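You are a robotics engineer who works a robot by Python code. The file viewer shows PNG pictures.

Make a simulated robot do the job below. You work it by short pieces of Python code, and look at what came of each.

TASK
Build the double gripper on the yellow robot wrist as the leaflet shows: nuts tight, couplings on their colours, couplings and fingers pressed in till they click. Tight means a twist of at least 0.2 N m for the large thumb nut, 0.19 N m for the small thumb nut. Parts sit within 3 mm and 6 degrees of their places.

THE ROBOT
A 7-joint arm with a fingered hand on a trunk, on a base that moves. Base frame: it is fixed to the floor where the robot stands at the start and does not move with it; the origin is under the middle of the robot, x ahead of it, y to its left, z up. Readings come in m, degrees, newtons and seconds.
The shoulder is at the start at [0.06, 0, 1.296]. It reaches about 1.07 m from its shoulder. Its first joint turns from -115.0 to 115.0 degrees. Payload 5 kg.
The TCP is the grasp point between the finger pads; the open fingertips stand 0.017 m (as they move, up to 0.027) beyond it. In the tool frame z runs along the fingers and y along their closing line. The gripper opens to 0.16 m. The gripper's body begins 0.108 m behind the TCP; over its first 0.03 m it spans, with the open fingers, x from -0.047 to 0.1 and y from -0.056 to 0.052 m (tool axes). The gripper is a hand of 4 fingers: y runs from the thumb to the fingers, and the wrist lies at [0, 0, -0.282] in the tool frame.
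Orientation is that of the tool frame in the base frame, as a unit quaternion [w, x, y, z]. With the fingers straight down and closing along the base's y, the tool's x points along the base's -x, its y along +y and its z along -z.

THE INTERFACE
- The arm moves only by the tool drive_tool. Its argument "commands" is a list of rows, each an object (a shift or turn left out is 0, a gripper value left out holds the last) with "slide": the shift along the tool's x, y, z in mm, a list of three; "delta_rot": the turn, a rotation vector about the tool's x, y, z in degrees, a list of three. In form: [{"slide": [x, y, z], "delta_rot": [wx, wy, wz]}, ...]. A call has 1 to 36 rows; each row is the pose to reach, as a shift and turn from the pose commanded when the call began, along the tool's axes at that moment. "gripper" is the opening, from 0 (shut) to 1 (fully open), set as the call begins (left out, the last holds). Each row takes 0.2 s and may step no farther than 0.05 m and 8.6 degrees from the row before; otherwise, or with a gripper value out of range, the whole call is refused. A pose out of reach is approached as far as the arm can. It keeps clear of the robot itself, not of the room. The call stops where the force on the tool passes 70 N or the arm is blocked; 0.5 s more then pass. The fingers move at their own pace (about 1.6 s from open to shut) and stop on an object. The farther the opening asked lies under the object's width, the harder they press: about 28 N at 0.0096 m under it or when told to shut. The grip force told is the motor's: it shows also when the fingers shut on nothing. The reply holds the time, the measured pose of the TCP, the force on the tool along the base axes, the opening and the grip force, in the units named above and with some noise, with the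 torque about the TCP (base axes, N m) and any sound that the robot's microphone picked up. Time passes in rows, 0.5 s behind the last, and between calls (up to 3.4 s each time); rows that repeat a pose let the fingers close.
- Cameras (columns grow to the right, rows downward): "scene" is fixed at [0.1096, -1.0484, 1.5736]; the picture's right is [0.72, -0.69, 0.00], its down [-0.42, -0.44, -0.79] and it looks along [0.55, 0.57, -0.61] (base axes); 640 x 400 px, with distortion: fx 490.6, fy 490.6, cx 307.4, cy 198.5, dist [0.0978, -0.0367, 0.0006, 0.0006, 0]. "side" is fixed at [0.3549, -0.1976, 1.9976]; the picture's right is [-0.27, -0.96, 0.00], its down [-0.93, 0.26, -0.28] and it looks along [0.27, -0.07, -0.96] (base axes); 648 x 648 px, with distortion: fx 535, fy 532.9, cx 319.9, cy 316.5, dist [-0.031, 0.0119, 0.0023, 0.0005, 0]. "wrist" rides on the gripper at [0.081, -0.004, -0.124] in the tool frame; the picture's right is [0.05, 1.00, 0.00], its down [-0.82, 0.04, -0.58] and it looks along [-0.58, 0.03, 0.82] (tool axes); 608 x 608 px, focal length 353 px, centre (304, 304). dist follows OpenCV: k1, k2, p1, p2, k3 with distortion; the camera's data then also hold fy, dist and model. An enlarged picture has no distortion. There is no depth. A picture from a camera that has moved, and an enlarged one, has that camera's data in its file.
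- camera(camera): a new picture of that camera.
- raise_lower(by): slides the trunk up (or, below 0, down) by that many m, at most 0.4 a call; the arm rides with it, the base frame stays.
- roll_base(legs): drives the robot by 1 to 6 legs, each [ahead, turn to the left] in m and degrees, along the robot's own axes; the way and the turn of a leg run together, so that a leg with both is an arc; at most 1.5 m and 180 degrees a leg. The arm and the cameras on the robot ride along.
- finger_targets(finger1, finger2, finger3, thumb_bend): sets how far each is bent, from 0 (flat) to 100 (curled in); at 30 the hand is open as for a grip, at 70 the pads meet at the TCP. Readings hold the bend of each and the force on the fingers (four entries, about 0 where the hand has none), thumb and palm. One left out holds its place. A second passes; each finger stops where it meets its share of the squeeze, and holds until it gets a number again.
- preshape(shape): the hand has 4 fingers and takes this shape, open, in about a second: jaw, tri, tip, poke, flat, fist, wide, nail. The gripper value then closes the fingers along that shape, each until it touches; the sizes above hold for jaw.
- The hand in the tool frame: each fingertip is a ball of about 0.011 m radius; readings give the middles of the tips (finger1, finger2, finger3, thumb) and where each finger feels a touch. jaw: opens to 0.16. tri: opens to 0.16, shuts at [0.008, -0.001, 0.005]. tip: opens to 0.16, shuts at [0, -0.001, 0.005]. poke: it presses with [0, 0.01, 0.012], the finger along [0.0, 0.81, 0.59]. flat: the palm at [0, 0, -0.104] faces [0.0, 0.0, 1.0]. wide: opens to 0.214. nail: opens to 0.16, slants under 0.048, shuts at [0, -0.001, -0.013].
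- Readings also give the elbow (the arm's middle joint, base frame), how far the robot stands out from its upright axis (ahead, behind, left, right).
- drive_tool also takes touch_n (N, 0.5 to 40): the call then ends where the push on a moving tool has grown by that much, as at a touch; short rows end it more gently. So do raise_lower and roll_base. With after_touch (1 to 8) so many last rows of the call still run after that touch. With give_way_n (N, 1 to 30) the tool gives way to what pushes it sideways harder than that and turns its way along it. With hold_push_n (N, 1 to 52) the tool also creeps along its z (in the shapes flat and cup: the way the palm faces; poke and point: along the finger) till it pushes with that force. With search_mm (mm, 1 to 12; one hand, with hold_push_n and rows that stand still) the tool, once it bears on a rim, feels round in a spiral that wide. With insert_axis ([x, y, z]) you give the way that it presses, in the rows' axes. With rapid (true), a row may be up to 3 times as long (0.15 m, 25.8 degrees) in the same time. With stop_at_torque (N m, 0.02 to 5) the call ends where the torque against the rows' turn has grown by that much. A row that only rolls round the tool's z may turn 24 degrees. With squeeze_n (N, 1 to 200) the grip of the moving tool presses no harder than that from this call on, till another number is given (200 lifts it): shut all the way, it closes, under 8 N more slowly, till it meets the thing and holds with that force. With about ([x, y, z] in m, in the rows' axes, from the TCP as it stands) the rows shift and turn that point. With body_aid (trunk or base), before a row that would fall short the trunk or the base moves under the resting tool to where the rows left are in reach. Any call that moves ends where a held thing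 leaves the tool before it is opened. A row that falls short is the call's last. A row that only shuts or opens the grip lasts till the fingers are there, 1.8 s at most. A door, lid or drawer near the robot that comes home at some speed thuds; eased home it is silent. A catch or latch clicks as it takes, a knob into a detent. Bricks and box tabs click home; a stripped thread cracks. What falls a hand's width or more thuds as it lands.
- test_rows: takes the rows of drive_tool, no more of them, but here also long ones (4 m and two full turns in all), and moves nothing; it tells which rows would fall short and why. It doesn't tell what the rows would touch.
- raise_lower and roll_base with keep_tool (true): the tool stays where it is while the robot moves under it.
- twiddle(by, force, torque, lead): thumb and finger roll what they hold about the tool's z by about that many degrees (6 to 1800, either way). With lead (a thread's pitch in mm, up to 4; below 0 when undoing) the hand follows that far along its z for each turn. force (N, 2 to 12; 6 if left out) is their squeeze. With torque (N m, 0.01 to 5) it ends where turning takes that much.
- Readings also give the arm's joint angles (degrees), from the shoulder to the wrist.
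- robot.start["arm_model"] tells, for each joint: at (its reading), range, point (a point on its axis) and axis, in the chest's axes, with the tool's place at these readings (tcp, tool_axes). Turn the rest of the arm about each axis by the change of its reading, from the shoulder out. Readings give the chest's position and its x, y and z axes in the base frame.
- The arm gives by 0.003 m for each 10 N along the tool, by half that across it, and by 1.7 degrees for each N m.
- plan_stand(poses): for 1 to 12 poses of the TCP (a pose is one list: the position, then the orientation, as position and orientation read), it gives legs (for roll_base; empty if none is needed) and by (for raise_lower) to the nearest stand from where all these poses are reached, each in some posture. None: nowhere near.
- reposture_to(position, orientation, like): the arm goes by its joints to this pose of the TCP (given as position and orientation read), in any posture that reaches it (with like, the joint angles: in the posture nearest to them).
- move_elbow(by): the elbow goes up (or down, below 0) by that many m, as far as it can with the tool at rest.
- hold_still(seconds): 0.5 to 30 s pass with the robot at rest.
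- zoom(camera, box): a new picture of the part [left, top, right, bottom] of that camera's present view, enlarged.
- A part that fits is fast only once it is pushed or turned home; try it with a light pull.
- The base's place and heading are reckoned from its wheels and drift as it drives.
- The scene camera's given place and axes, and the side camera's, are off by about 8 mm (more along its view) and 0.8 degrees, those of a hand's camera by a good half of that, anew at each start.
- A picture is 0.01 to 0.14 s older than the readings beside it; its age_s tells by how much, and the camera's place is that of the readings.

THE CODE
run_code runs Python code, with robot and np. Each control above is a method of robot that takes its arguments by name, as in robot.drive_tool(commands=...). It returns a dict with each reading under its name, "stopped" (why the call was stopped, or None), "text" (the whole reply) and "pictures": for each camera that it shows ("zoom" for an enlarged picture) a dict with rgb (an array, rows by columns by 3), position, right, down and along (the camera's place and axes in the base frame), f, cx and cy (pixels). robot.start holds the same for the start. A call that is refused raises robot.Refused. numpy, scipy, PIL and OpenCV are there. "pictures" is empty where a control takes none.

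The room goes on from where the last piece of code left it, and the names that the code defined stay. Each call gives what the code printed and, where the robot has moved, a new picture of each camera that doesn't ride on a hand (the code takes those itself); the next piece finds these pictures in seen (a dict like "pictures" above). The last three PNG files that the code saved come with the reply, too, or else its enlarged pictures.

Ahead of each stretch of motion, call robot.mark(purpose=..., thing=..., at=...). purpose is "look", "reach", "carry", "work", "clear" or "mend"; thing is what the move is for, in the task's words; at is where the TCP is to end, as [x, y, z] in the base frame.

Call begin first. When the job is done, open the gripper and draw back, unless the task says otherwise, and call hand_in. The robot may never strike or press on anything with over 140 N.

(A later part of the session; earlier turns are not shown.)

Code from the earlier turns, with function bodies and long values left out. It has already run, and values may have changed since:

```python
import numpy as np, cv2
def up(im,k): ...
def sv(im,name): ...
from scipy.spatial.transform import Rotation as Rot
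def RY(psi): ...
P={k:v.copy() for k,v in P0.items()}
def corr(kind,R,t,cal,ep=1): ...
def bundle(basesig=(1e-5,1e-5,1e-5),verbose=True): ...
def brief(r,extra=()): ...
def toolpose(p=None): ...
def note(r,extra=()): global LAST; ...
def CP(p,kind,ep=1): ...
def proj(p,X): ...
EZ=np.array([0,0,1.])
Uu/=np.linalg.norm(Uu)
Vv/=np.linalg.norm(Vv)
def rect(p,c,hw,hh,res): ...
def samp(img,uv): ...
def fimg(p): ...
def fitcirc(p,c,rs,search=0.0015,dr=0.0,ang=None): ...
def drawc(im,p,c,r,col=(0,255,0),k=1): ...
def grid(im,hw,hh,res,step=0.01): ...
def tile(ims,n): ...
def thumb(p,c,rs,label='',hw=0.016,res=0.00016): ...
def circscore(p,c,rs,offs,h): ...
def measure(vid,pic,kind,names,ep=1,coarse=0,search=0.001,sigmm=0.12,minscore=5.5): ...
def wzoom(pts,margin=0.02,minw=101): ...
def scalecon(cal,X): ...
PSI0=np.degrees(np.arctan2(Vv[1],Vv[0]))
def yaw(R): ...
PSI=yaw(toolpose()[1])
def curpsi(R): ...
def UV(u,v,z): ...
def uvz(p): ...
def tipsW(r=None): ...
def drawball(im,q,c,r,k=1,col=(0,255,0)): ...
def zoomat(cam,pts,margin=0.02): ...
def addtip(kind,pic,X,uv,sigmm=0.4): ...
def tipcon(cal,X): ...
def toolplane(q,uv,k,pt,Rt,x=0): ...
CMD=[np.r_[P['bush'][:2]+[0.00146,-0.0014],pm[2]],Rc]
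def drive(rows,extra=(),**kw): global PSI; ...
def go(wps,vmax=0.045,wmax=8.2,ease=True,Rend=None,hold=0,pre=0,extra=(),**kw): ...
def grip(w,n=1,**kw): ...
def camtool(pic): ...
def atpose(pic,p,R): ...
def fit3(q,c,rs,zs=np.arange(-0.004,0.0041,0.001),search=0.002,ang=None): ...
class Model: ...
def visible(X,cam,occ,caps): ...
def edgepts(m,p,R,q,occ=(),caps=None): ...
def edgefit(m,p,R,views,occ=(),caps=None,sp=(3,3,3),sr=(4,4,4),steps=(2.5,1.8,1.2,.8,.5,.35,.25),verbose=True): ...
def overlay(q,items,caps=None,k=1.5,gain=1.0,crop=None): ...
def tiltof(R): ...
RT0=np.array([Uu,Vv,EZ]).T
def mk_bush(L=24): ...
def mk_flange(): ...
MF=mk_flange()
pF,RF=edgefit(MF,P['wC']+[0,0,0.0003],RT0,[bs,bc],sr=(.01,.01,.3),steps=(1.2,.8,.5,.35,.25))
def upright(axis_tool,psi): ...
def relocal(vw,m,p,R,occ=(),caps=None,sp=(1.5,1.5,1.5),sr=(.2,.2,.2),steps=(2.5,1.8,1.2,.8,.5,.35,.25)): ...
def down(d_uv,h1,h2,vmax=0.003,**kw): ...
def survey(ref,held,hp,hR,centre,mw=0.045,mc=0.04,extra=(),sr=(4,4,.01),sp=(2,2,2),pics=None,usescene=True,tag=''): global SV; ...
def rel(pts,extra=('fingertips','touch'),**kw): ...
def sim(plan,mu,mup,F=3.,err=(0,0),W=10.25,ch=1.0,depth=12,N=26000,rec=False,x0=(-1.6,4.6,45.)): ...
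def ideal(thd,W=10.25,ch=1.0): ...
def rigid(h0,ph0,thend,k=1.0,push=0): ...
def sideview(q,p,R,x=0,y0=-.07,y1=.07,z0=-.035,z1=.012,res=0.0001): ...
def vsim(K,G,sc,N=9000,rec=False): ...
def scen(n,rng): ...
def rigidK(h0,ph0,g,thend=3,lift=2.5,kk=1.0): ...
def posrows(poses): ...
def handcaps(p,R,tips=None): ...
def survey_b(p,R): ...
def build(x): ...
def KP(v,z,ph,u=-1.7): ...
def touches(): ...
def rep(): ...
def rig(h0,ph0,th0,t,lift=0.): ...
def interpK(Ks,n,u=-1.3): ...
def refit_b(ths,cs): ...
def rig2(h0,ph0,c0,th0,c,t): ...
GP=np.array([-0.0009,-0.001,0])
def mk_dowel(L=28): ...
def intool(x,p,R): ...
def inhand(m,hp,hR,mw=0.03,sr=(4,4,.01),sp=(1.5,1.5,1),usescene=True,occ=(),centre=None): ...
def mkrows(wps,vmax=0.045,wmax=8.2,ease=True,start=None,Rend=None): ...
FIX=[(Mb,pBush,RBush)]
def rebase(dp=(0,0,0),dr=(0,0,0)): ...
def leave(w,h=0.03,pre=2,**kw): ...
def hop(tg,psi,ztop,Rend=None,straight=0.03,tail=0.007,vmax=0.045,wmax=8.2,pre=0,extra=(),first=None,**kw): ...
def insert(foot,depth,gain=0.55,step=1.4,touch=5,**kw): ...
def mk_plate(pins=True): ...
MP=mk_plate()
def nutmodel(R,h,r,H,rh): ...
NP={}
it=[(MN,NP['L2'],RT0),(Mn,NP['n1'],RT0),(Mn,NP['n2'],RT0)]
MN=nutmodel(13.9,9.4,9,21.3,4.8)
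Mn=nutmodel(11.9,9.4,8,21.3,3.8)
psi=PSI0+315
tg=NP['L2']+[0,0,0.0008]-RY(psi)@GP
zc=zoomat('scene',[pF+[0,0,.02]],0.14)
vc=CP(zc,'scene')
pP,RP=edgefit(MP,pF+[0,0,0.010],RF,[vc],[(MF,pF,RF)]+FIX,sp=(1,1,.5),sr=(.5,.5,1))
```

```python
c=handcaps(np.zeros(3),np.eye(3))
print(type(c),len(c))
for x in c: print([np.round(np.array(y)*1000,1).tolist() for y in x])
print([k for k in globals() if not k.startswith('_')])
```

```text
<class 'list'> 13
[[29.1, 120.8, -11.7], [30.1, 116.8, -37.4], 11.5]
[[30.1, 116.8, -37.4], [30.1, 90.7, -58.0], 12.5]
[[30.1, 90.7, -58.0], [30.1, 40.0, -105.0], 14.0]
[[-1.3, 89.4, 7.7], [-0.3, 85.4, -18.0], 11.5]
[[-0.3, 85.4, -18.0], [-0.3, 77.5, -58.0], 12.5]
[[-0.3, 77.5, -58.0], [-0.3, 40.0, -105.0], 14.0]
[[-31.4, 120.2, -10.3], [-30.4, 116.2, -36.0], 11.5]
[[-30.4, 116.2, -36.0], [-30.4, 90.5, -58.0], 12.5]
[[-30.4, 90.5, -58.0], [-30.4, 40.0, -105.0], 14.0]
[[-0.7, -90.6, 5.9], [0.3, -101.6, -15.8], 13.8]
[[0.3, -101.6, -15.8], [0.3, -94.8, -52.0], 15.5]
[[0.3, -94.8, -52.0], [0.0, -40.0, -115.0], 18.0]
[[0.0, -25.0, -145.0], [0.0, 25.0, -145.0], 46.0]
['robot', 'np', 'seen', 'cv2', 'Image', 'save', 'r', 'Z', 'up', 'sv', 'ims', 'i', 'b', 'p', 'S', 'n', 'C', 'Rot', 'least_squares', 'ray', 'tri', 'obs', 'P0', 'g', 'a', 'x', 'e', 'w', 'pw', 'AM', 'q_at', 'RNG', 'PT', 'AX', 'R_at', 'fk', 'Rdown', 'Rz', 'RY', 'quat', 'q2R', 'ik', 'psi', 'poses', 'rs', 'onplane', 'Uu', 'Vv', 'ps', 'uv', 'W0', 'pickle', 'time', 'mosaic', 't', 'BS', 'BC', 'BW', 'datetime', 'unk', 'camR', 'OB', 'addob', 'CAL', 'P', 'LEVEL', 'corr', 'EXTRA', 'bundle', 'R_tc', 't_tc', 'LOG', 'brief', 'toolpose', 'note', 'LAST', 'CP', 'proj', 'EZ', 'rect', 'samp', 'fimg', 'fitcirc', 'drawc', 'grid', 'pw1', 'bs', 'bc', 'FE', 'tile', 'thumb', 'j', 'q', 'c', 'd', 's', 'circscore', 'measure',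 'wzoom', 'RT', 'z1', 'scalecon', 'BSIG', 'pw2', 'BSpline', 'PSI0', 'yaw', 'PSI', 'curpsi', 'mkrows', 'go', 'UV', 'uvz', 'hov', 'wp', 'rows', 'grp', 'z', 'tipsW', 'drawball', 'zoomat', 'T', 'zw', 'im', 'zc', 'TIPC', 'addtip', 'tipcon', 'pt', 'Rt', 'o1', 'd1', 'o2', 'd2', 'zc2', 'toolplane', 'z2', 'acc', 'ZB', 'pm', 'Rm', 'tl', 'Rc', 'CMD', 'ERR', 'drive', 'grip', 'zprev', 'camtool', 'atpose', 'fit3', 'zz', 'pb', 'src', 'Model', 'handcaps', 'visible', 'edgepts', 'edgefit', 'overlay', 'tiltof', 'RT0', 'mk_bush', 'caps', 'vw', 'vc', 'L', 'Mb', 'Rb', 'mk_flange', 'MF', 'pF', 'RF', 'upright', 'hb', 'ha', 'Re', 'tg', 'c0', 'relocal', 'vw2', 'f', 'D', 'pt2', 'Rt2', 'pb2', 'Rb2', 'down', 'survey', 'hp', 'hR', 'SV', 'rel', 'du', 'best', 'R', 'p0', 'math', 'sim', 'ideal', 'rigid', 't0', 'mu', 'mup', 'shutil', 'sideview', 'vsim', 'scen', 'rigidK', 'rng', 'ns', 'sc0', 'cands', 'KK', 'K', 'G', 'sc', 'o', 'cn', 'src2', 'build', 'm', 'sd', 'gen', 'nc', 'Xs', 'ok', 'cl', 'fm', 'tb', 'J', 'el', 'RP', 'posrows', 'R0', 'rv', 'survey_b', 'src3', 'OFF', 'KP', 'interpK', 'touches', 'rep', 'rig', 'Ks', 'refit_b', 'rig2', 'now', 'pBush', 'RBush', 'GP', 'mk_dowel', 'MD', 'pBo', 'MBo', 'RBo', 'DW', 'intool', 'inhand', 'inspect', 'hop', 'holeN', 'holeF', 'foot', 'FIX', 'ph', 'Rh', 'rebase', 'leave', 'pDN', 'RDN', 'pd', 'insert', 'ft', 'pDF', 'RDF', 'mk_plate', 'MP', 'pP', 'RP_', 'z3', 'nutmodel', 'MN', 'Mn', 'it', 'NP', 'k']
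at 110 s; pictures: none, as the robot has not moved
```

```python
def tipsfor(shape,w,hold=False):
    h=w*500
    idle=(95,4) if hold else (122,-12)
    if shape=='jaw': T=[(30,h+11,6),(0,h+11,6),(-30,h+11,6),(0,-h-13,4)]
    elif shape=='tip': T=[(30,)+idle,(0,h+10.5,6.5),(-30,)+idle,(0,-h-12.5,4.5)]
    elif shape=='nail': T=[(30,)+idle,(0,h+10.5,-11.5),(-30,)+idle,(0,-h-12.5,-13.5)]
    return (np.array(T,float)/1000).tolist()
def spheres(shape,w,hold=False):
    T=tipsfor(shape,w,hold);S=[];nm=[]
    for i,(a,b,r) in enumerate(handcaps(np.zeros(3),np.eye(3),T)):
        for s in np.linspace(0,1,5): S.append(np.r_[(np.array(a)*(1-s)+np.array(b)*s)*1000,r*1000]);nm.append(['f1','f2','f3','th','palm'][i//3]+str(i%3))
    for i,t in enumerate(T):  # nails
        t=np.array(t)*1000
        if shape!='nail' and abs(t[1])<90: S.append(np.r_[t[0],t[1],16.5,3]);nm.append('nail%d'%i)
    for x in (60,85):
        for z in(-112,-135): S.append([x,0,z,18]);nm.append('cam')
    return np.array(S),nm
WORLD={}
def wbox(n,c,hu,hv,z0,z1,a=0): WORLD[n]=('b',np.array(c[:2],float),hu,hv,z0,z1,np.radians(a))
def wcyl(n,c,r,z0,z1): WORLD[n]=('c',np.array(c[:2],float),r,r,z0,z1,0)
F0=uvz(pF)[:2]*1000
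wbox('table',(200,800),600,270,780,801);wbox('tray',(538.7,676.5),125,115,800,805);wbox('board',(-140.3,666),125.5,105,800,814.2)
wbox('base',F0,88,78,800,812);wcyl('yellow',F0,62,810,882);wcyl('disc',F0,50,880,890);wbox('flange',F0,40,30,890,900);wbox('plate',F0,130,29,900,910.1)
wcyl('bush',F0,10,900,914.2)
for s in(-1,1):
    wcyl('dowel%+d'%s,F0+[0,20.6*s],4,900,918.5);wcyl('stud%+d'%s,F0+[30*s,0],4,900,922);wcyl('endstud%+d'%s,F0+[108*s,0],3,900,962.5)
    for q_ in(-1,1): wcyl('pin%+d%+d'%(s,q_),F0+[108*s,15*q_],3,900,930.5)
U=lambda k:uvz(P[k])*1000
for k in('L1','L2'): wcyl(k,U(k),14,805,827)
for k in('n1','n2'): wcyl(k,U(k),12,805,827)
wbox('s1',U('s1C'),18,28,805,818);wbox('s2',U('s2C'),18,28,805,818,14.1)
wbox('g1',U('g1C'),18,42,805,834);wbox('g2',U('g2C'),18,42,805,834,-67.7)
for k,a in(('g1sF',0),('g1sN',0),('g2sL',-67.7),('g2sR',-67.7)): wbox(k,U(k),12.5,8.5,834,845.6,a)
for k in('c1','c2','c3','c4'): wcyl(k,U(k),7,814,837.3)
for k in('f1','f2','f3','f4'): wbox(k,U(k),10,5,814,864.6)
wbox('leaflet',(540,1040),210,100,800,1050);wbox('wall',(-480,800),100,600,0,2500)
def wdist(X,o):
    t,c,hu,hv,z0,z1,a=o;d=X[:,:2]-c;dz=np.maximum(z0-X[:,2],X[:,2]-z1)
    if t=='c': q=np.c_[np.linalg.norm(d,axis=1)-hu,dz]
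    else:
        ca,sa=np.cos(a),np.sin(a);q=np.c_[abs(d[:,0]*ca+d[:,1]*sa)-hu,abs(-d[:,0]*sa+d[:,1]*ca)-hv,dz]
    return np.linalg.norm(np.maximum(q,0),axis=1)+np.minimum(q.max(1),0)
def clear(poses,shape,w,hold=False,skip=(),extraS=None,top=5):
    S,nm=spheres(shape,w,hold)
    if extraS is not None: S=np.r_[S,extraS];nm=nm+['held']*len(extraS)
    res={}
    for j,(p,R) in enumerate(poses):
        X=(p*1000+S[:,:3]@R.T)@RT0
        for n,o in WORLD.items():
            if n in skip: continue
            d=wdist(X,o)-S[:,3];i=d.argmin()
            if n not in res or d[i]<res[n][0]: res[n]=(round(float(d[i]),1),nm[i],j)
    return sorted(res.items(),key=lambda x:x[1][0])[:top]
def rowposes(rows):
    p0,R0=CMD;sl=np.array([[0,0,0]]+[w.get('slide',[0,0,0]) for w in rows],float)/1000;rv=np.array([[0,0,0]]+[w.get('delta_rot',[0,0,0]) for w in rows],float)
    s=np.linspace(0,len(rows),len(rows)*3+1);X=np.array([np.interp(s,np.arange(len(sl)),c) for c in np.c_[sl,rv].T]).T
    return [(p0+R0@x[:3],R0@Rot.from_rotvec(np.radians(x[3:])).as_matrix()) for x in X]
def hoprows(tg,psi,ztop,Rend=None,straight=0.03,tail=0.007,vmax=0.045,wmax=8.2,pre=0,first=None,via=()):
    c0=CMD[0].copy();t1=tg+[0,0,tail]
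    wps=([(np.r_[c0[:2],ztop],PSI)] if ztop>c0[2]+0.003 else [])+list(via)+[(np.r_[tg[:2],ztop],psi)]
    if first: wps=[(c0+[0,0,first],PSI)]+wps
    if straight:wps.append((t1+[0,0,min(straight,(ztop-t1[2])*0.6)],psi))
    rows=mkrows(wps+[(t1,psi)],vmax,wmax,True,start=tuple(CMD),Rend=Rend)
    if tail:
        dz=CMD[1].T@EZ*tail*1000
        rows+=[dict(slide=(np.array(rows[-1]['slide'])-dz*f).round(2).tolist(),delta_rot=rows[-1]['delta_rot']) for f in(.4,.75,1)]
    return [dict(slide=[0,0,0])]*pre+rows
for a in(270,290,300,306,315):
    psi=PSI0+a;tg=NP['L2']+[0,0,0.0008]-RY(psi)@GP
    rows=hoprows(tg,psi,1.0)
    print(a,len(rows),clear(rowposes(rows),'tip',0.044,skip=['L2']),'\n    ',clear([(tg,RY(psi))],'tip',0.028,True,skip=['L2']))
print(np.array([uvz(p)*1000 for p,R in rowposes(rows)][::3]).round(0))
```

```text
270 15 [('n1', (2.3, 'f20', 45)), ('tray', (3.3, 'nail1', 45)), ('table', (7.3, 'nail1', 45)), ('s1', (11.4, 'f30', 45)), ('endstud+1', (14.1, 'nail1', 11))] 
     [('s1', (1.3, 'f30', 0)), ('tray', (3.3, 'nail1', 0)), ('n1', (5.8, 'f21', 0)), ('table', (7.3, 'nail1', 0)), ('s2', (12.7, 'f30', 0))]
290 15 [('tray', (3.3, 'nail1', 45)), ('table', (7.3, 'nail1', 45)), ('s1', (9.6, 'f30', 45)), ('endstud+1', (13.0, 'nail1', 11)), ('n1', (16.1, 'f20', 45))] 
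     [('s1', (-5.6, 'f30', 0)), ('tray', (3.3, 'nail1', 0)), ('table', (7.3, 'nail1', 0)), ('n1', (17.9, 'f20', 0)), ('n2', (21.9, 'th0', 0))]
300 15 [('tray', (3.3, 'nail1', 45)), ('table', (7.3, 'nail1', 45)), ('endstud+1', (12.8, 'nail1', 11)), ('plate', (17.8, 'f11', 28)), ('s1', (17.9, 'f30', 45))] 
     [('s1', (-1.4, 'f30', 0)), ('tray', (3.3, 'nail1', 0)), ('table', (7.3, 'nail1', 0)), ('n2', (17.5, 'th0', 0)), ('n1', (23.9, 'f20', 0))]
306 15 [('tray', (3.3, 'nail1', 45)), ('table', (7.3, 'nail1', 45)), ('plate', (8.5, 'f10', 25)), ('endstud+1', (12.8, 'nail1', 11)), ('n2', (15.1, 'th0', 38))] 
     [('tray', (3.3, 'nail1', 0)), ('table', (7.3, 'nail1', 0)), ('s1', (8.1, 'f30', 0)), ('n2', (14.9, 'th0', 0)), ('n1', (27.4, 'f20', 0))]
315 15 [('plate', (-3.1, 'f10', 26)), ('tray', (3.3, 'nail1', 45)), ('table', (7.3, 'nail1', 45)), ('n2', (9.9, 'th0', 45)), ('endstud+1', (12.0, 'nail1', 12))] 
     [('tray', (3.3, 'nail1', 0)), ('table', (7.3, 'nail1', 0)), ('n2', (10.6, 'th0', 0)), ('s1', (23.6, 'f30', 0)), ('plate', (26.0, 'f12', 0))]
[[ 199.  657. 1000.]
 [ 215.  653.  999.]
 [ 247.  646.  999.]
 [ 288.  637.  997.]
 [ 328.  627.  993.]
 [ 367.  618.  987.]
 [ 406.  609.  975.]
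 [ 438.  601.  952.]
 [ 444.  600.  912.]
 [ 444.  600.  877.]
 [ 444.  600.  853.]
 [ 444.  600.  840.]
 [ 444.  600.  835.]
 [ 444.  600.  832.]
 [ 444.  600.  830.]
 [ 444.  600.  828.]]
at 110 s; pictures: none, as the robot has not moved
```

```python
psi=PSI0+304.5;tg=NP['L2']+[0,0,0.0008]-RY(psi)@GP
robot.mark(purpose='reach',thing='large thumb nut',at=[float(x) for x in tg])
rows=hoprows(tg,psi,1.003)
print(clear(rowposes(rows),'tip',0.044,skip=['L2']))
r=drive(rows,('fingertips','touch'),gripper=0.042/0.16)
def locate(m,p,R,mw=0.04,mc=0.05,occ=(),sp=(1.5,1.5,0.8)):
    """pose of a standing part in the tool frame (wrist camera), and a scene overlay"""
    pt=0.5*(CMD[0]+np.array(LAST['position'])+[0,0,0.001]);z=wzoom([p],mw);Rt=toolpose(z)[1];zc=zoomat('scene',[p],mc)
    vw=atpose(z,pt,Rt);caps=handcaps(pt,Rt)
    vw2,f,D=relocal(vw,m,p,R,occ,caps,sp=sp);pt2=f(pt);Rt2=D@Rt;caps=handcaps(pt2,Rt2)
    print('   part in tool',intool(p,pt2,Rt2),'tool-cmd',(uvz(pt2-CMD[0])*1000).round(2))
    sv(overlay(vw2,[(m,p,R)]+list(occ),caps),'0.png');sv(overlay(CP(zc,'scene'),[(m,p,R)]+list(occ),caps,k=2),'1.png')
    return pt2,Rt2
pt2,Rt2=locate(MN,NP['L2'],RT0)
```

```text
[('tray', (3.3, 'nail1', 45)), ('table', (7.3, 'nail1', 45)), ('plate', (10.7, 'f10', 26)), ('n2', (16.0, 'th0', 45)), ('endstud+1', (21.0, 'nail1', 11))]
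t 113.8 stop None pos [0.5066, -0.5467, 0.8272] F [0.0, -0.2, -0.2] T [0.01, 0.03, 0.02] w 0.043 gf 0.1 ff [0.0, 0.0, 0.1, 0.0, 0.0, 0.0]
   | fingertips: [[0.0305, 0.124, -0.0135], [0.0006, 0.0306, 0.0057], [-0.0297, 0.1214, -0.0109], [-0.0003, -0.034, 0.0037]]
   | joints allow a turn about the tool's z of: [320.0, -150.0]
   rows 15 uvz [444.18 598.19 827.17] meas-cmd uvz [-0.14 -2.04 -0.62] rot [ 0.16 -0.38 -0.08] psi-PSI0 304.42 j [34.9, 54.7, 3.3, 114.3, -18.4, 12.9, -56.3]
   fit d [ 0.3   0.77 -0.69] [ 0.02  0.04 -0.  ] sd [0.1  0.08 0.21] [0.17 0.16 0.2 ] n [180] inl 0.57
   part in tool [-2.11  0.13  1.71] tool-cmd [-0.38 -1.61  0.9 ]
at 114 s; pictures: scene, side, 0.png, 1.png
```

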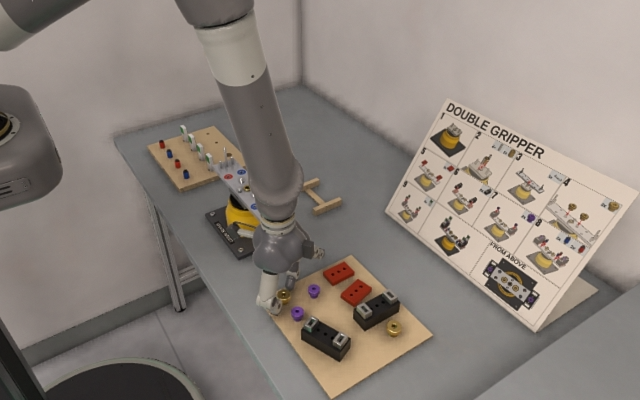

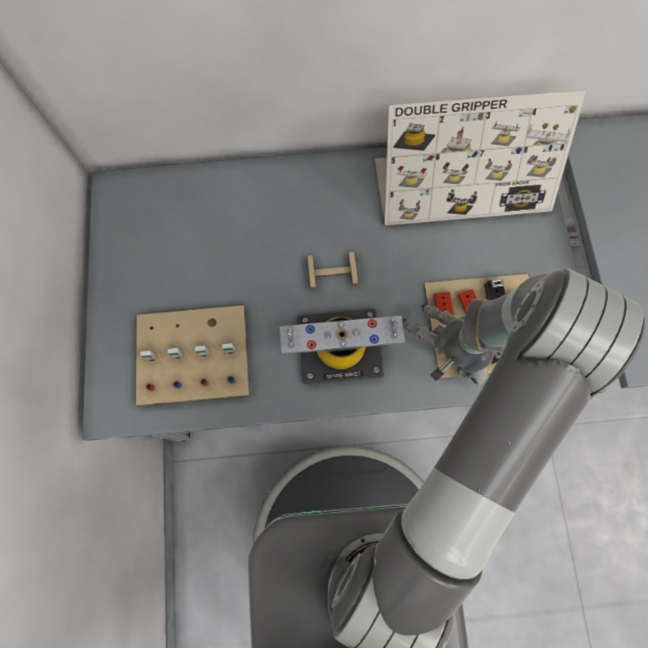

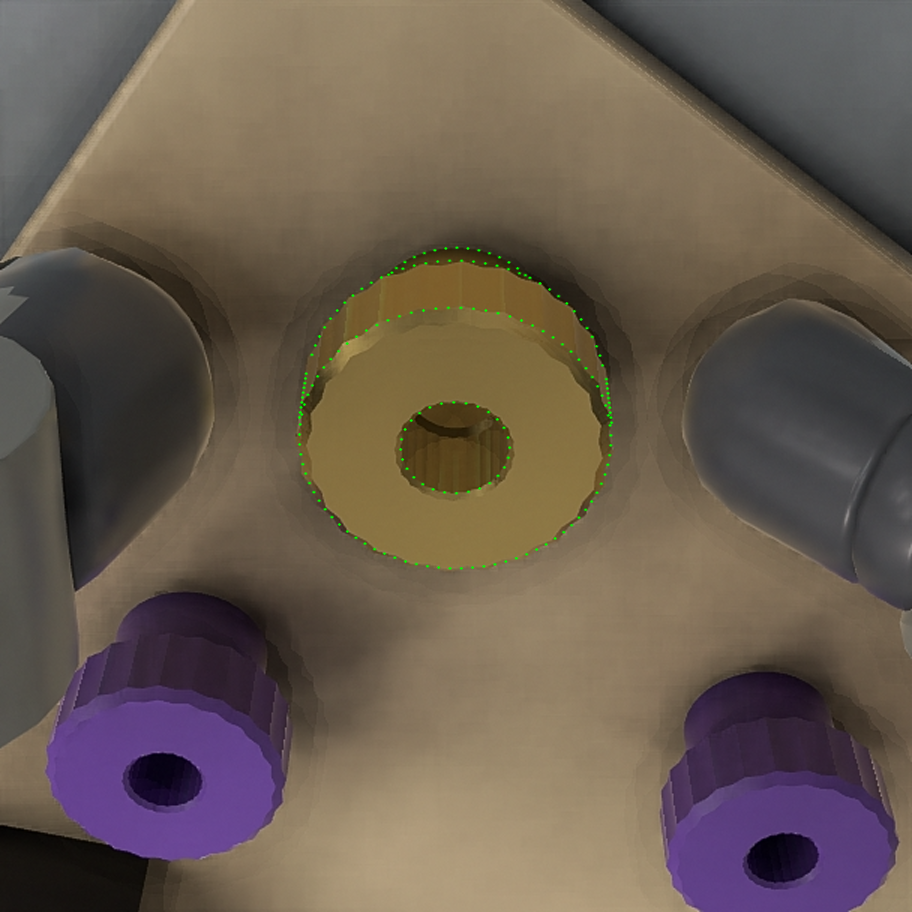

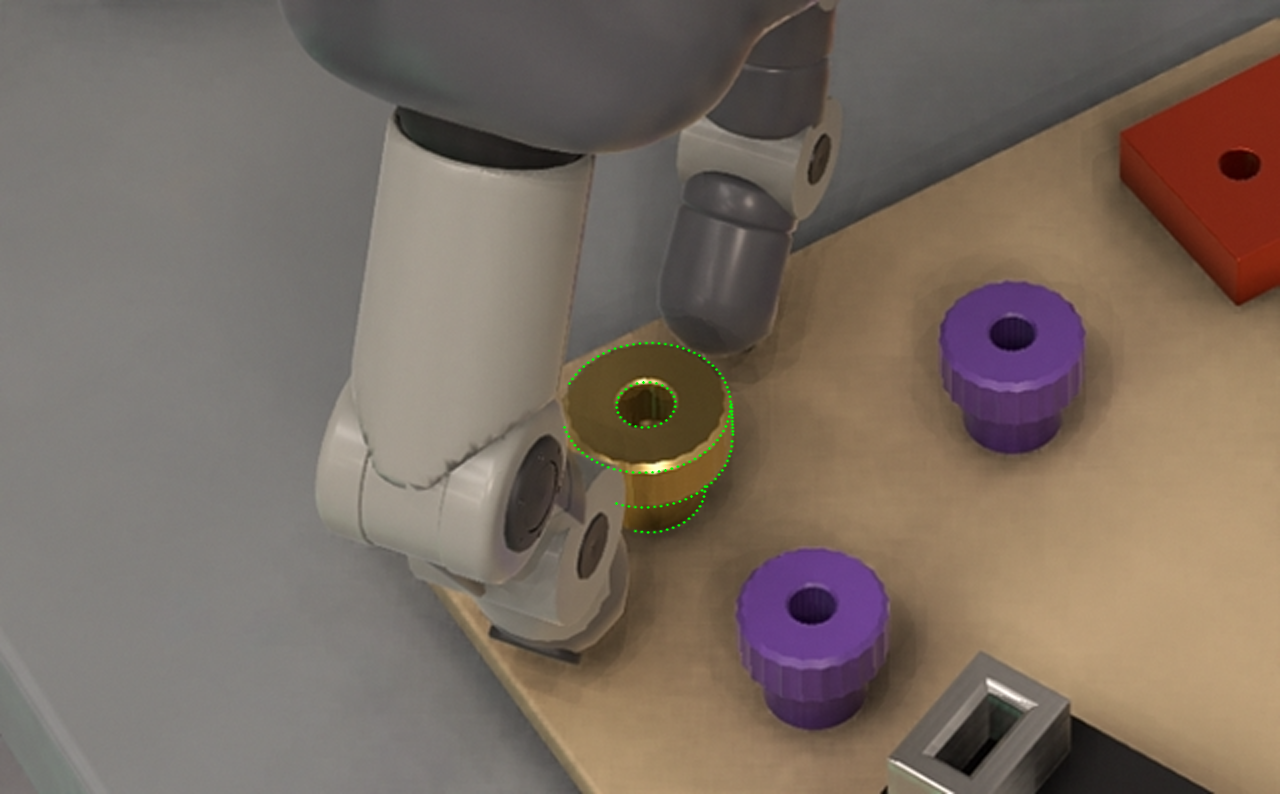

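```python
def settle(off_tool,want,gain=0.7,**kw):
    d=(np.array(off_tool)-np.array(want))*gain
    return drive([dict(slide=(d*0.6).round(2).tolist()),dict(slide=d.round(2).tolist())],('touch',),**kw)
settle([-2.11,0.13,1.71],[-0.9,-1.0,-0.2],0.75)
r=grip(0.015,squeeze_n=12)
hp=np.array([-0.9,-1.0,0])/1000;hR=CMD[1].T@RT0
hp,hR=inhand(MN,hp,hR,mw=0.035,centre=hp+[0,0,0.008])
```

```text
t 114.7 stop None pos [0.5086, -0.546, 0.8267] F [0.0, 0.3, -0.8] T [0.01, -0.01, -0.01] w 0.043 gf 0.0 ff [0.0, 0.1, 0.1, 0.0, 0.0, 0.1]
   | joints allow a turn about the tool's z of: [320.0, -150.0]
   rows 2 uvz [443.64 599.29 825.6 ] meas-cmd uvz [-0.94 -2.15 -0.76] rot [ 0.21 -0.45 -0.09] psi-PSI0 304.41 j [34.8, 55.0, 3.3, 113.8, -18.4, 13.1, -56.3]
t 116.0 stop None pos [0.5086, -0.546, 0.8266] F [0.3, -0.4, 0.1] T [-0.03, -0.01, 0.0] w 0.0234 gf 12.1 ff [0.1, 9.4, 0.0, 0.1, 9.4, 0.1]
   | mean force: [-0.07, -0.04, 0.16]
   | fingertips: [[0.0304, 0.11, -0.0033], [-0.0002, 0.0216, 0.0057], [-0.0297, 0.1078, -0.0025], [-0.0002, -0.0229, 0.0024]]
   | touch: [-, [0.0006, 0.0129, 0.0053], -, [-0.0013, -0.0126, 0.0039]]
   | joints allow a turn about the tool's z of: [320.0, -150.0]
   rows 1 uvz [443.64 599.3  825.4 ] meas-cmd uvz [-0.94 -2.14 -0.96] rot [ 0.22 -0.45 -0.08] psi-PSI0 304.42 j [34.8, 55.1, 3.3, 113.8, -18.4, 13.0, -56.3]
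   fit d [-0.76  0.99 -0.28] [-0.54 -0.59  0.  ] sd [0.12 0.1  0.26] [0.34 0.31 0.01] n [128] inl 0.59
   fit d [-0.23 -0.45 -0.31] [-0. -0. -0.] sd [0.7  0.39 0.88] [0.01 0.01 0.01] n [99] inl 0.73
   fit d [-0.77  1.   -0.27] [-0.7  -0.44  0.  ] sd [0.04 0.05 0.07] [0.35 0.3  0.01] n [128, 100] inl 0.68
   fit d [-0.1   0.08 -0.11] [-0. -0. -0.] sd [0.7  0.4  0.87] [0.01 0.01 0.01] n [101] inl 0.75
   fit d [-0.77  1.   -0.25] [-0.06 -0.03  0.  ] sd [0.04 0.05 0.07] [0.34 0.3  0.01] n [128, 100] inl 0.66
   in tool [-0.83  0.25  0.29] axis in tool deg [0.14 1.67] tilt uv [-1.51  1.08]
at 116 s; pictures: scene, side, 0.png, 1.png
```

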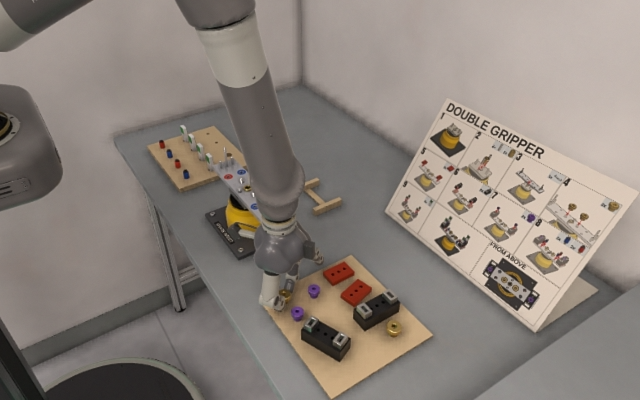

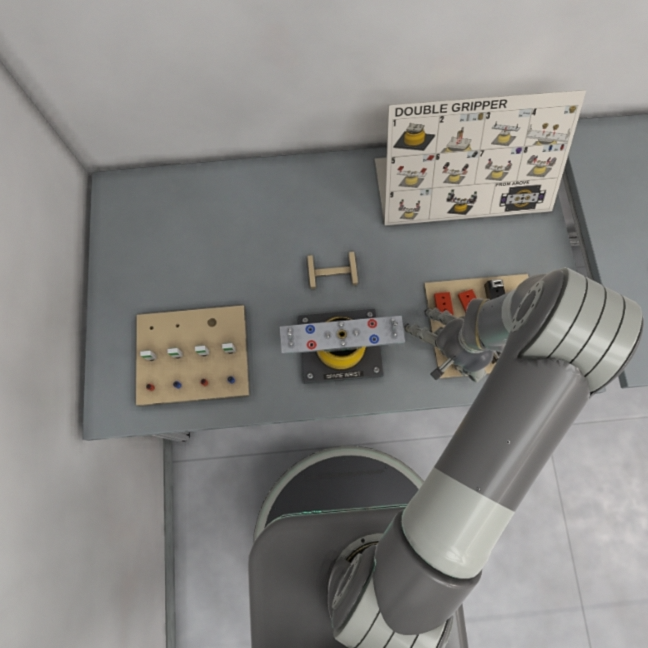

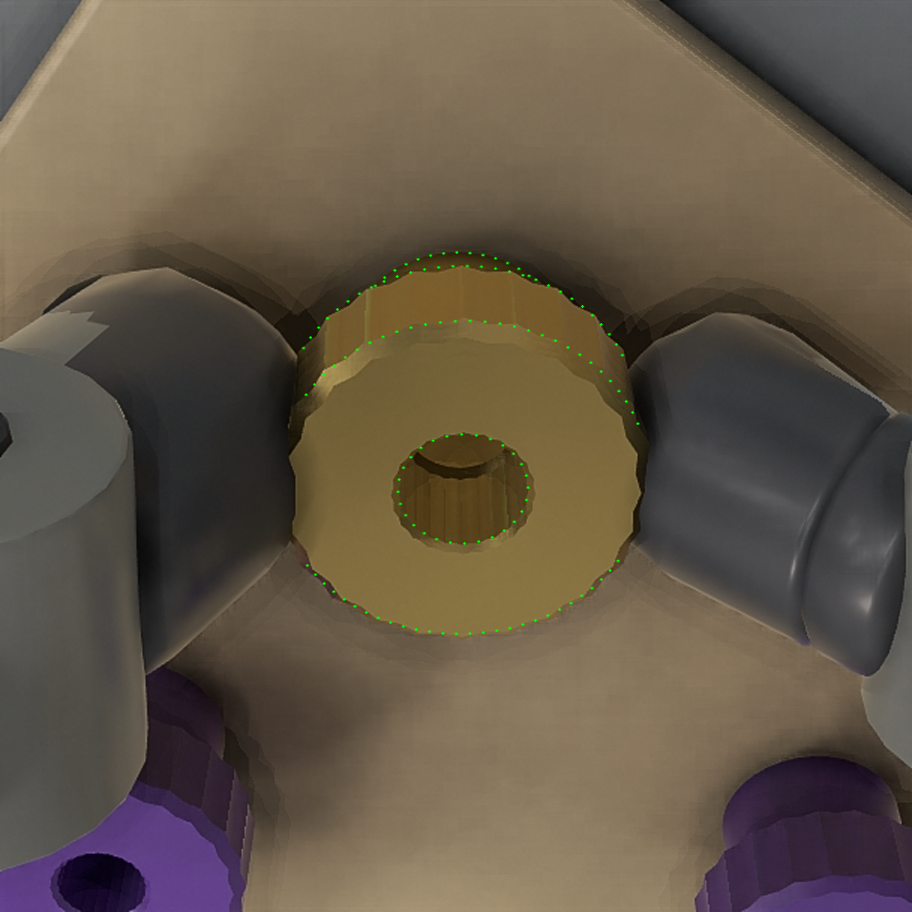

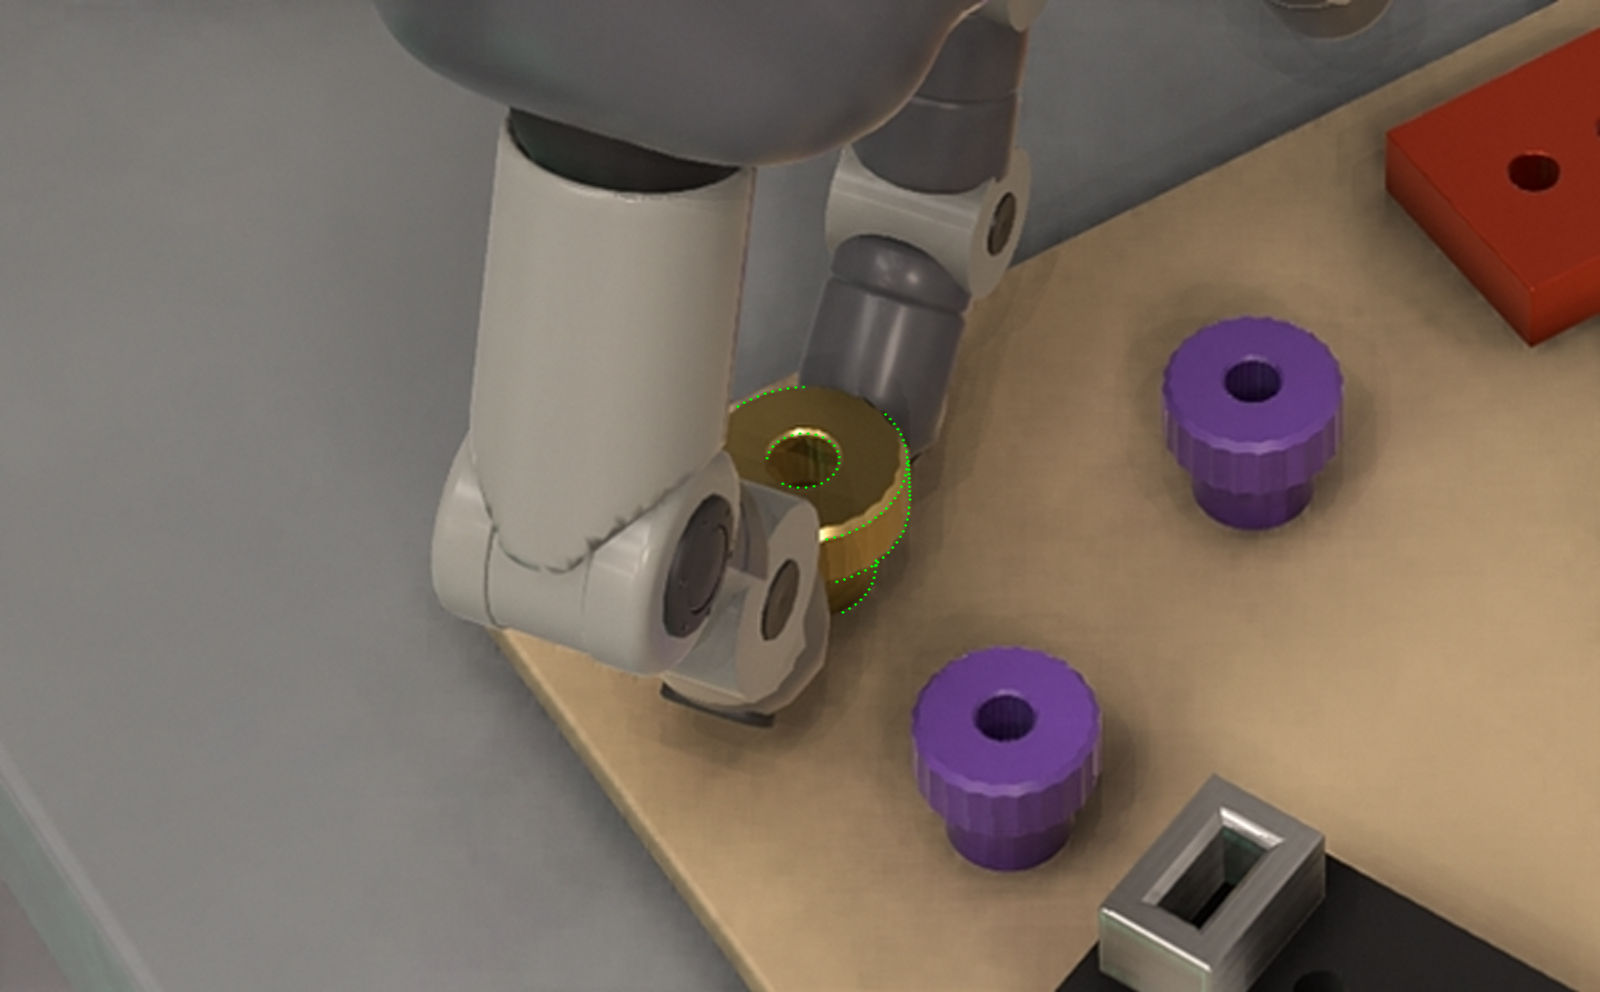

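```python
pP=pF+UV(0.2,0.4,10)/1000;RP=RF.copy()
psi=PSI0+275
stR=pF+RF@[0.030,0,0.022];stL=pF+RF@[-0.030,0,0.022]
footT=lambda hp,hR,H=0.0215:hp-hR[:,2]*H
tg=stR+[0,0,0.003]-RY(psi)@footT(hp,hR)
robot.mark(purpose='carry',thing='large thumb nut',at=[float(x) for x in tg-[0,0,0.006]])
del WORLD['L2']
rows=hoprows(tg,psi,1.008,first=0.012)
NS=np.array([[0,0,5,14],[0,0,14,10]],float)
print(len(rows),clear(rowposes(rows)[6:],'tip',0.028,True,extraS=NS,skip=['stud+1']))
r=drive(rows,('fingertips','touch'))
pt,Rt2,ph,Rh=survey((MP,pP,RP),MN,hp,hR,stR+[0,0,0.005],mw=0.05,mc=0.05,extra=[(MF,pF,RF)]+FIX)
print('foot rel stud top',uvz(ph-Rh[:,2]*0.0215-stR)*1000)
```

```text
16 [('plate', (12.8, 'held', 42)), ('bush', (16.7, 'held', 42)), ('dowel+1', (20.7, 'f20', 42)), ('flange', (22.9, 'held', 42)), ('dowel-1', (23.2, 'th0', 42))]
t 119.5 stop None pos [0.6011, -0.346, 0.9449] F [-0.6, -0.2, -0.6] T [0.01, -0.01, -0.04] w 0.0234 gf 11.8 ff [0.0, 9.3, 0.1, 0.1, 9.3, 0.1]
   | fingertips: [[0.0304, 0.094, 0.0044], [-0.0002, 0.0216, 0.0057], [-0.0298, 0.0944, 0.005], [-0.0002, -0.0229, 0.0024]]
   | touch: [-, [0.0019, 0.0132, 0.0058], -, [-0.0011, -0.013, 0.0046]]
   | joints allow a turn about the tool's z of: [260.0, -200.0]
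   rows 16 uvz [228.63 655.54 946.95] meas-cmd uvz [ 0.42 -0.8   0.05] rot [-0.    0.18  0.25] psi-PSI0 275.25 j [5.5, 36.8, 2.5, 122.4, -9.7, 24.0, -12.2]
   fit d [ 0.46 -0.08  0.1 ] [-0.06  0.2   0.22] sd [0.09 0.05 0.22] [0.16 0.12 0.03] n [239] inl 0.72
   tool - cmd [ 0.05 -0.99 -0.6 ] - reading [-1.24  0.86  1.4 ] rot [ 0.06 -0.02  0.03]
   fit d [-0.74 -0.78  2.1 ] [ 0.28  0.25 -0.  ] sd [0.04 0.05 0.06] [0.29 0.26 0.01] n [135, 146] inl 0.63
   in tool [ 0.22  0.09 -1.81] tilt uv [-0.23  1.23] yaw -29.46
foot rel stud top [-1.0124 -1.0829  4.4968]
at 120 s; pictures: scene, side, 0.png, 1.png
```

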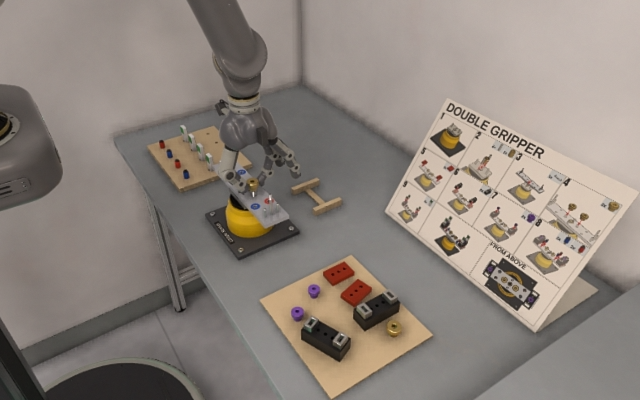

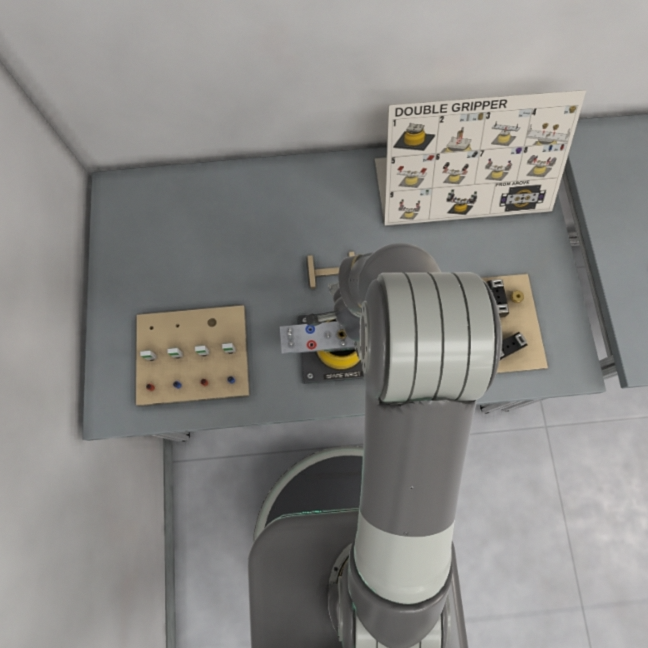

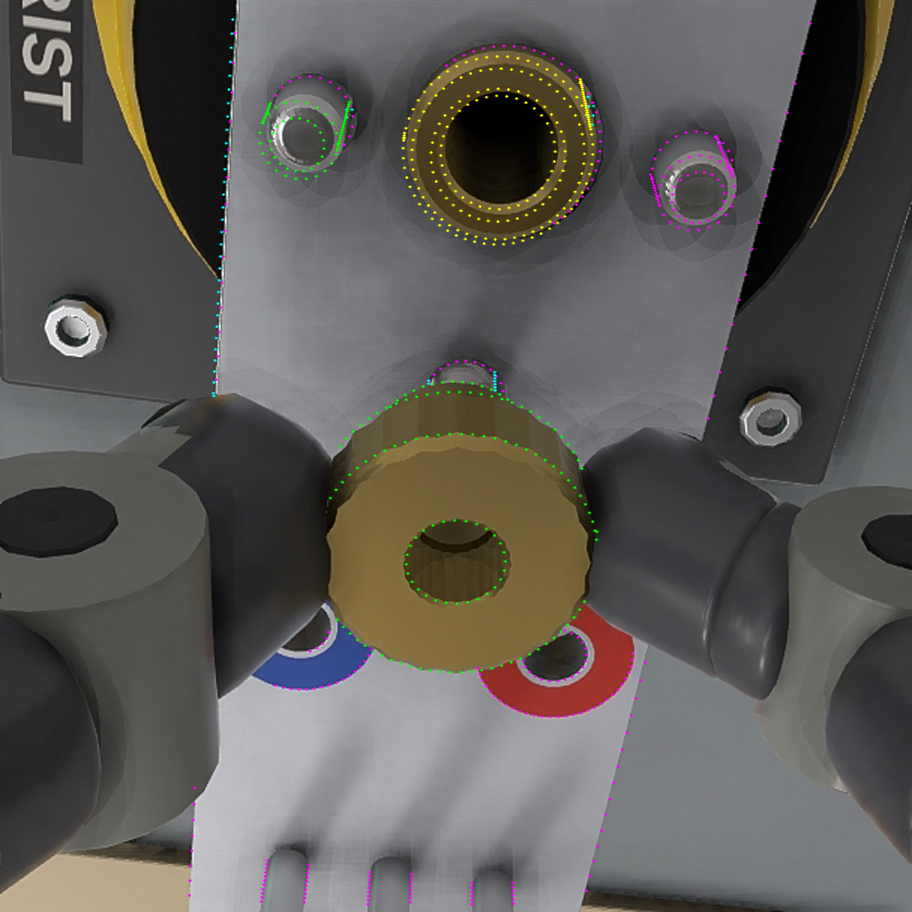

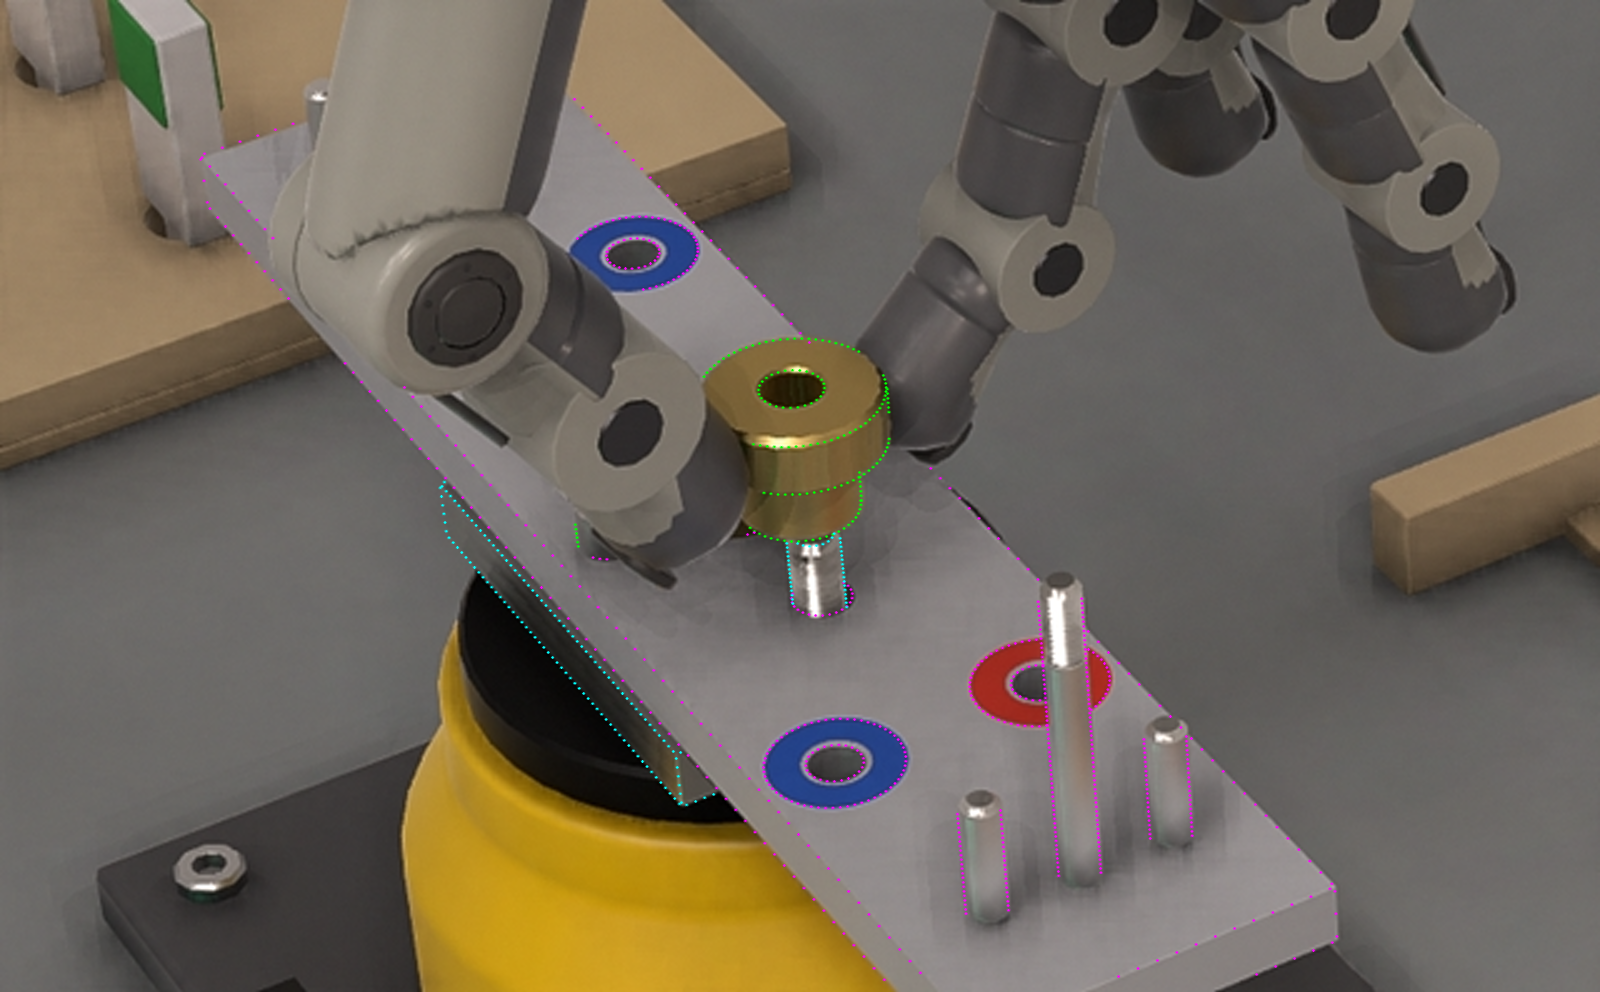

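```python
vw,vc,caps=SV['vw'],SV['vc'],SV['caps']
occ=[(MN,ph,Rh)]
v3,f,D=relocal(vw,*FIX[0],occ,caps,sp=(1.5,1.5,0.6),sr=(.01,.01,.01))
pP2,RP2=edgefit(MP,pP,RP,[v3,vc],occ+FIX,caps,sp=(1,1,.1),sr=(.05,.05,.3))
print('plate',uvz(pP2-pF)*1000,np.degrees(np.arctan2(RP2[:,0]@Vv,RP2[:,0]@Uu)))
ph2,Rh2=edgefit(MN,ph,Rh,[v3,vc],[(MP,pP2,RP2)],caps,sp=(2,2,2),sr=(3,3,.01))
print('foot',uvz(ph2-Rh2[:,2]*0.0215-stR)*1000,tiltof(Rh2),'in tool',intool(ph2,f(pt),Rt2))
sv(overlay(v3,[(MN,ph2,Rh2),(MP,pP2,RP2),(MF,pF,RF)]+FIX,caps),'0.png')
```

```text
fit d [-0.33  0.35 -0.87] [-0. -0.  0.] sd [0.09 0.03 0.28] [0.01 0.01 0.01] n [266] inl 0.66
   fit d [ 0.74 -0.21  0.32] [-0.02 -0.05  0.03] sd [0.04 0.03 0.04] [0.04 0.03 0.02] n [247, 692] inl 0.81
plate [ 0.9352  0.1875 10.3157] 0.003251146771510034
   fit d [0.64 0.04 0.45] [-0.03 -0.03 -0.  ] sd [0.04 0.05 0.06] [0.29 0.26 0.01] n [136, 152] inl 0.64
foot [-0.4339 -1.3665  4.9567] [-0.25  1.27] in tool [-0.03  0.15 -1.4 ]
at 120 s; pictures: 0.png
```

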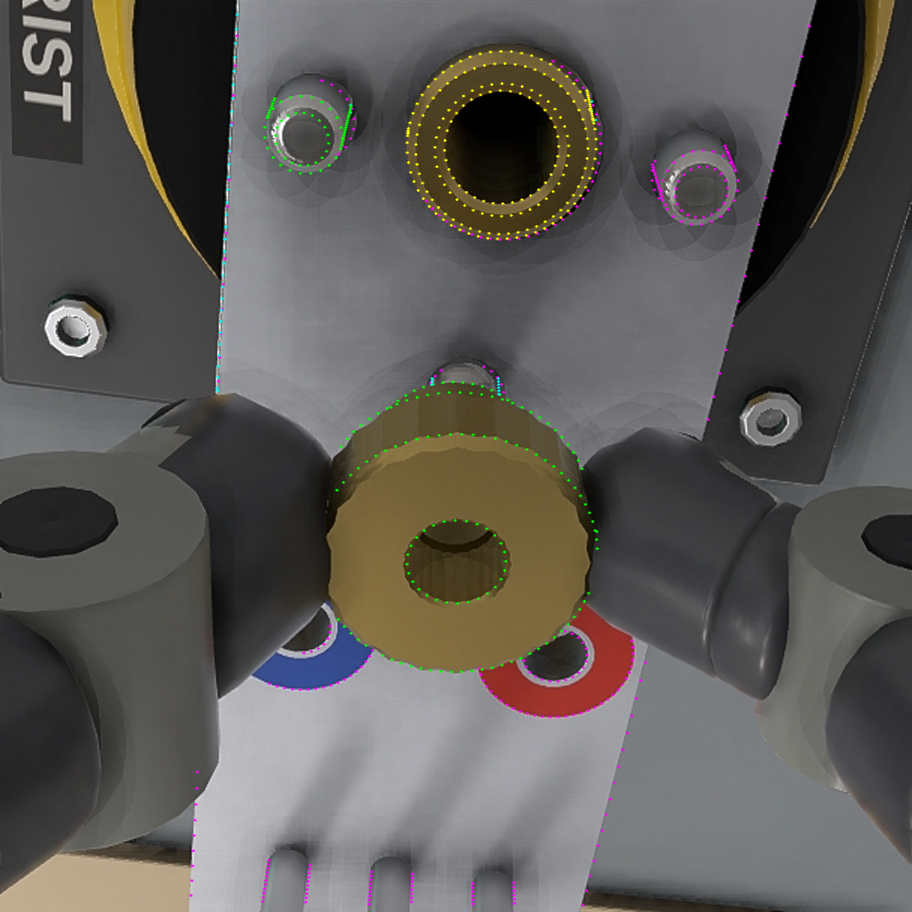

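```python
pP=pF+UV(0.6,0.3,10.1)/1000
r=insert((-0.5,-1.3,4.3),9,gain=0.7,step=1.2,touch=3)
pt,Rt2,ph,Rh=survey((MP,pP,RP),MN,hp,hR,stR+[0,0,0.005],mw=0.05,mc=0.05,extra=[(MF,pF,RF)]+FIX)
print('foot rel stud top',uvz(ph-Rh[:,2]*0.0215-stR)*1000)
```

```text
t 122.4 stop stopped in row 11: the force on the tool changed by as much as was asked; the commanded pose now lies on the row's line, as far along as the tool got pos [0.6017, -0.3461, 0.9339] F [1.1, -1.8, -1.1] T [-0.03, -0.04, -0.02] w 0.0236 gf 12.7 ff [0.0, 10.0, 0.0, 0.1, 9.7, 0.0]
   | fingertips: [[0.0304, 0.094, 0.0044], [0.0004, 0.0212, 0.0055], [-0.0298, 0.0944, 0.005], [0.0001, -0.0228, 0.004]]
   | touch: [-, [0.0005, 0.0134, 0.0047], -, [-0.0011, -0.0136, 0.0048]]
   | joints allow a turn about the tool's z of: [260.0, -200.0]
   | stopped in row 11: the force on the tool changed by as much as was asked; the commanded pose now lies on the row's line, as far along as the tool got
   rows 11 uvz [228.59 654.99 934.98] meas-cmd uvz [ 0.02 -2.26 -0.  ] rot [0.03 0.02 0.28] psi-PSI0 275.28 j [5.4, 38.6, 2.3, 122.0, -9.4, 22.5, -11.7]
   cmd moved [  0.35   0.91 -11.92] reading uvz [229.5 655.1 933.9]
   fit d [ 0.38 -0.15  0.49] [-0.05  0.15  0.21] sd [0.1  0.04 0.21] [0.14 0.11 0.03] n [339] inl 0.71
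   tool - cmd [ 0.02 -1.05 -0.55] - reading [-0.9   1.1   0.53] rot [ 0.08 -0.13  0.07]
   fit d [-0.22 -0.76  1.49] [1.73 1.13 0.  ] sd [0.04 0.05 0.06] [0.34 0.26 0.01] n [131, 146] inl 0.68
   in tool [-0.21 -0.21 -1.21] tilt uv [-0.29 -0.49] yaw -29.42
foot rel stud top [-0.2148  0.1465 -7.9767]
at 122 s; pictures: scene, side, 0.png, 1.png
```

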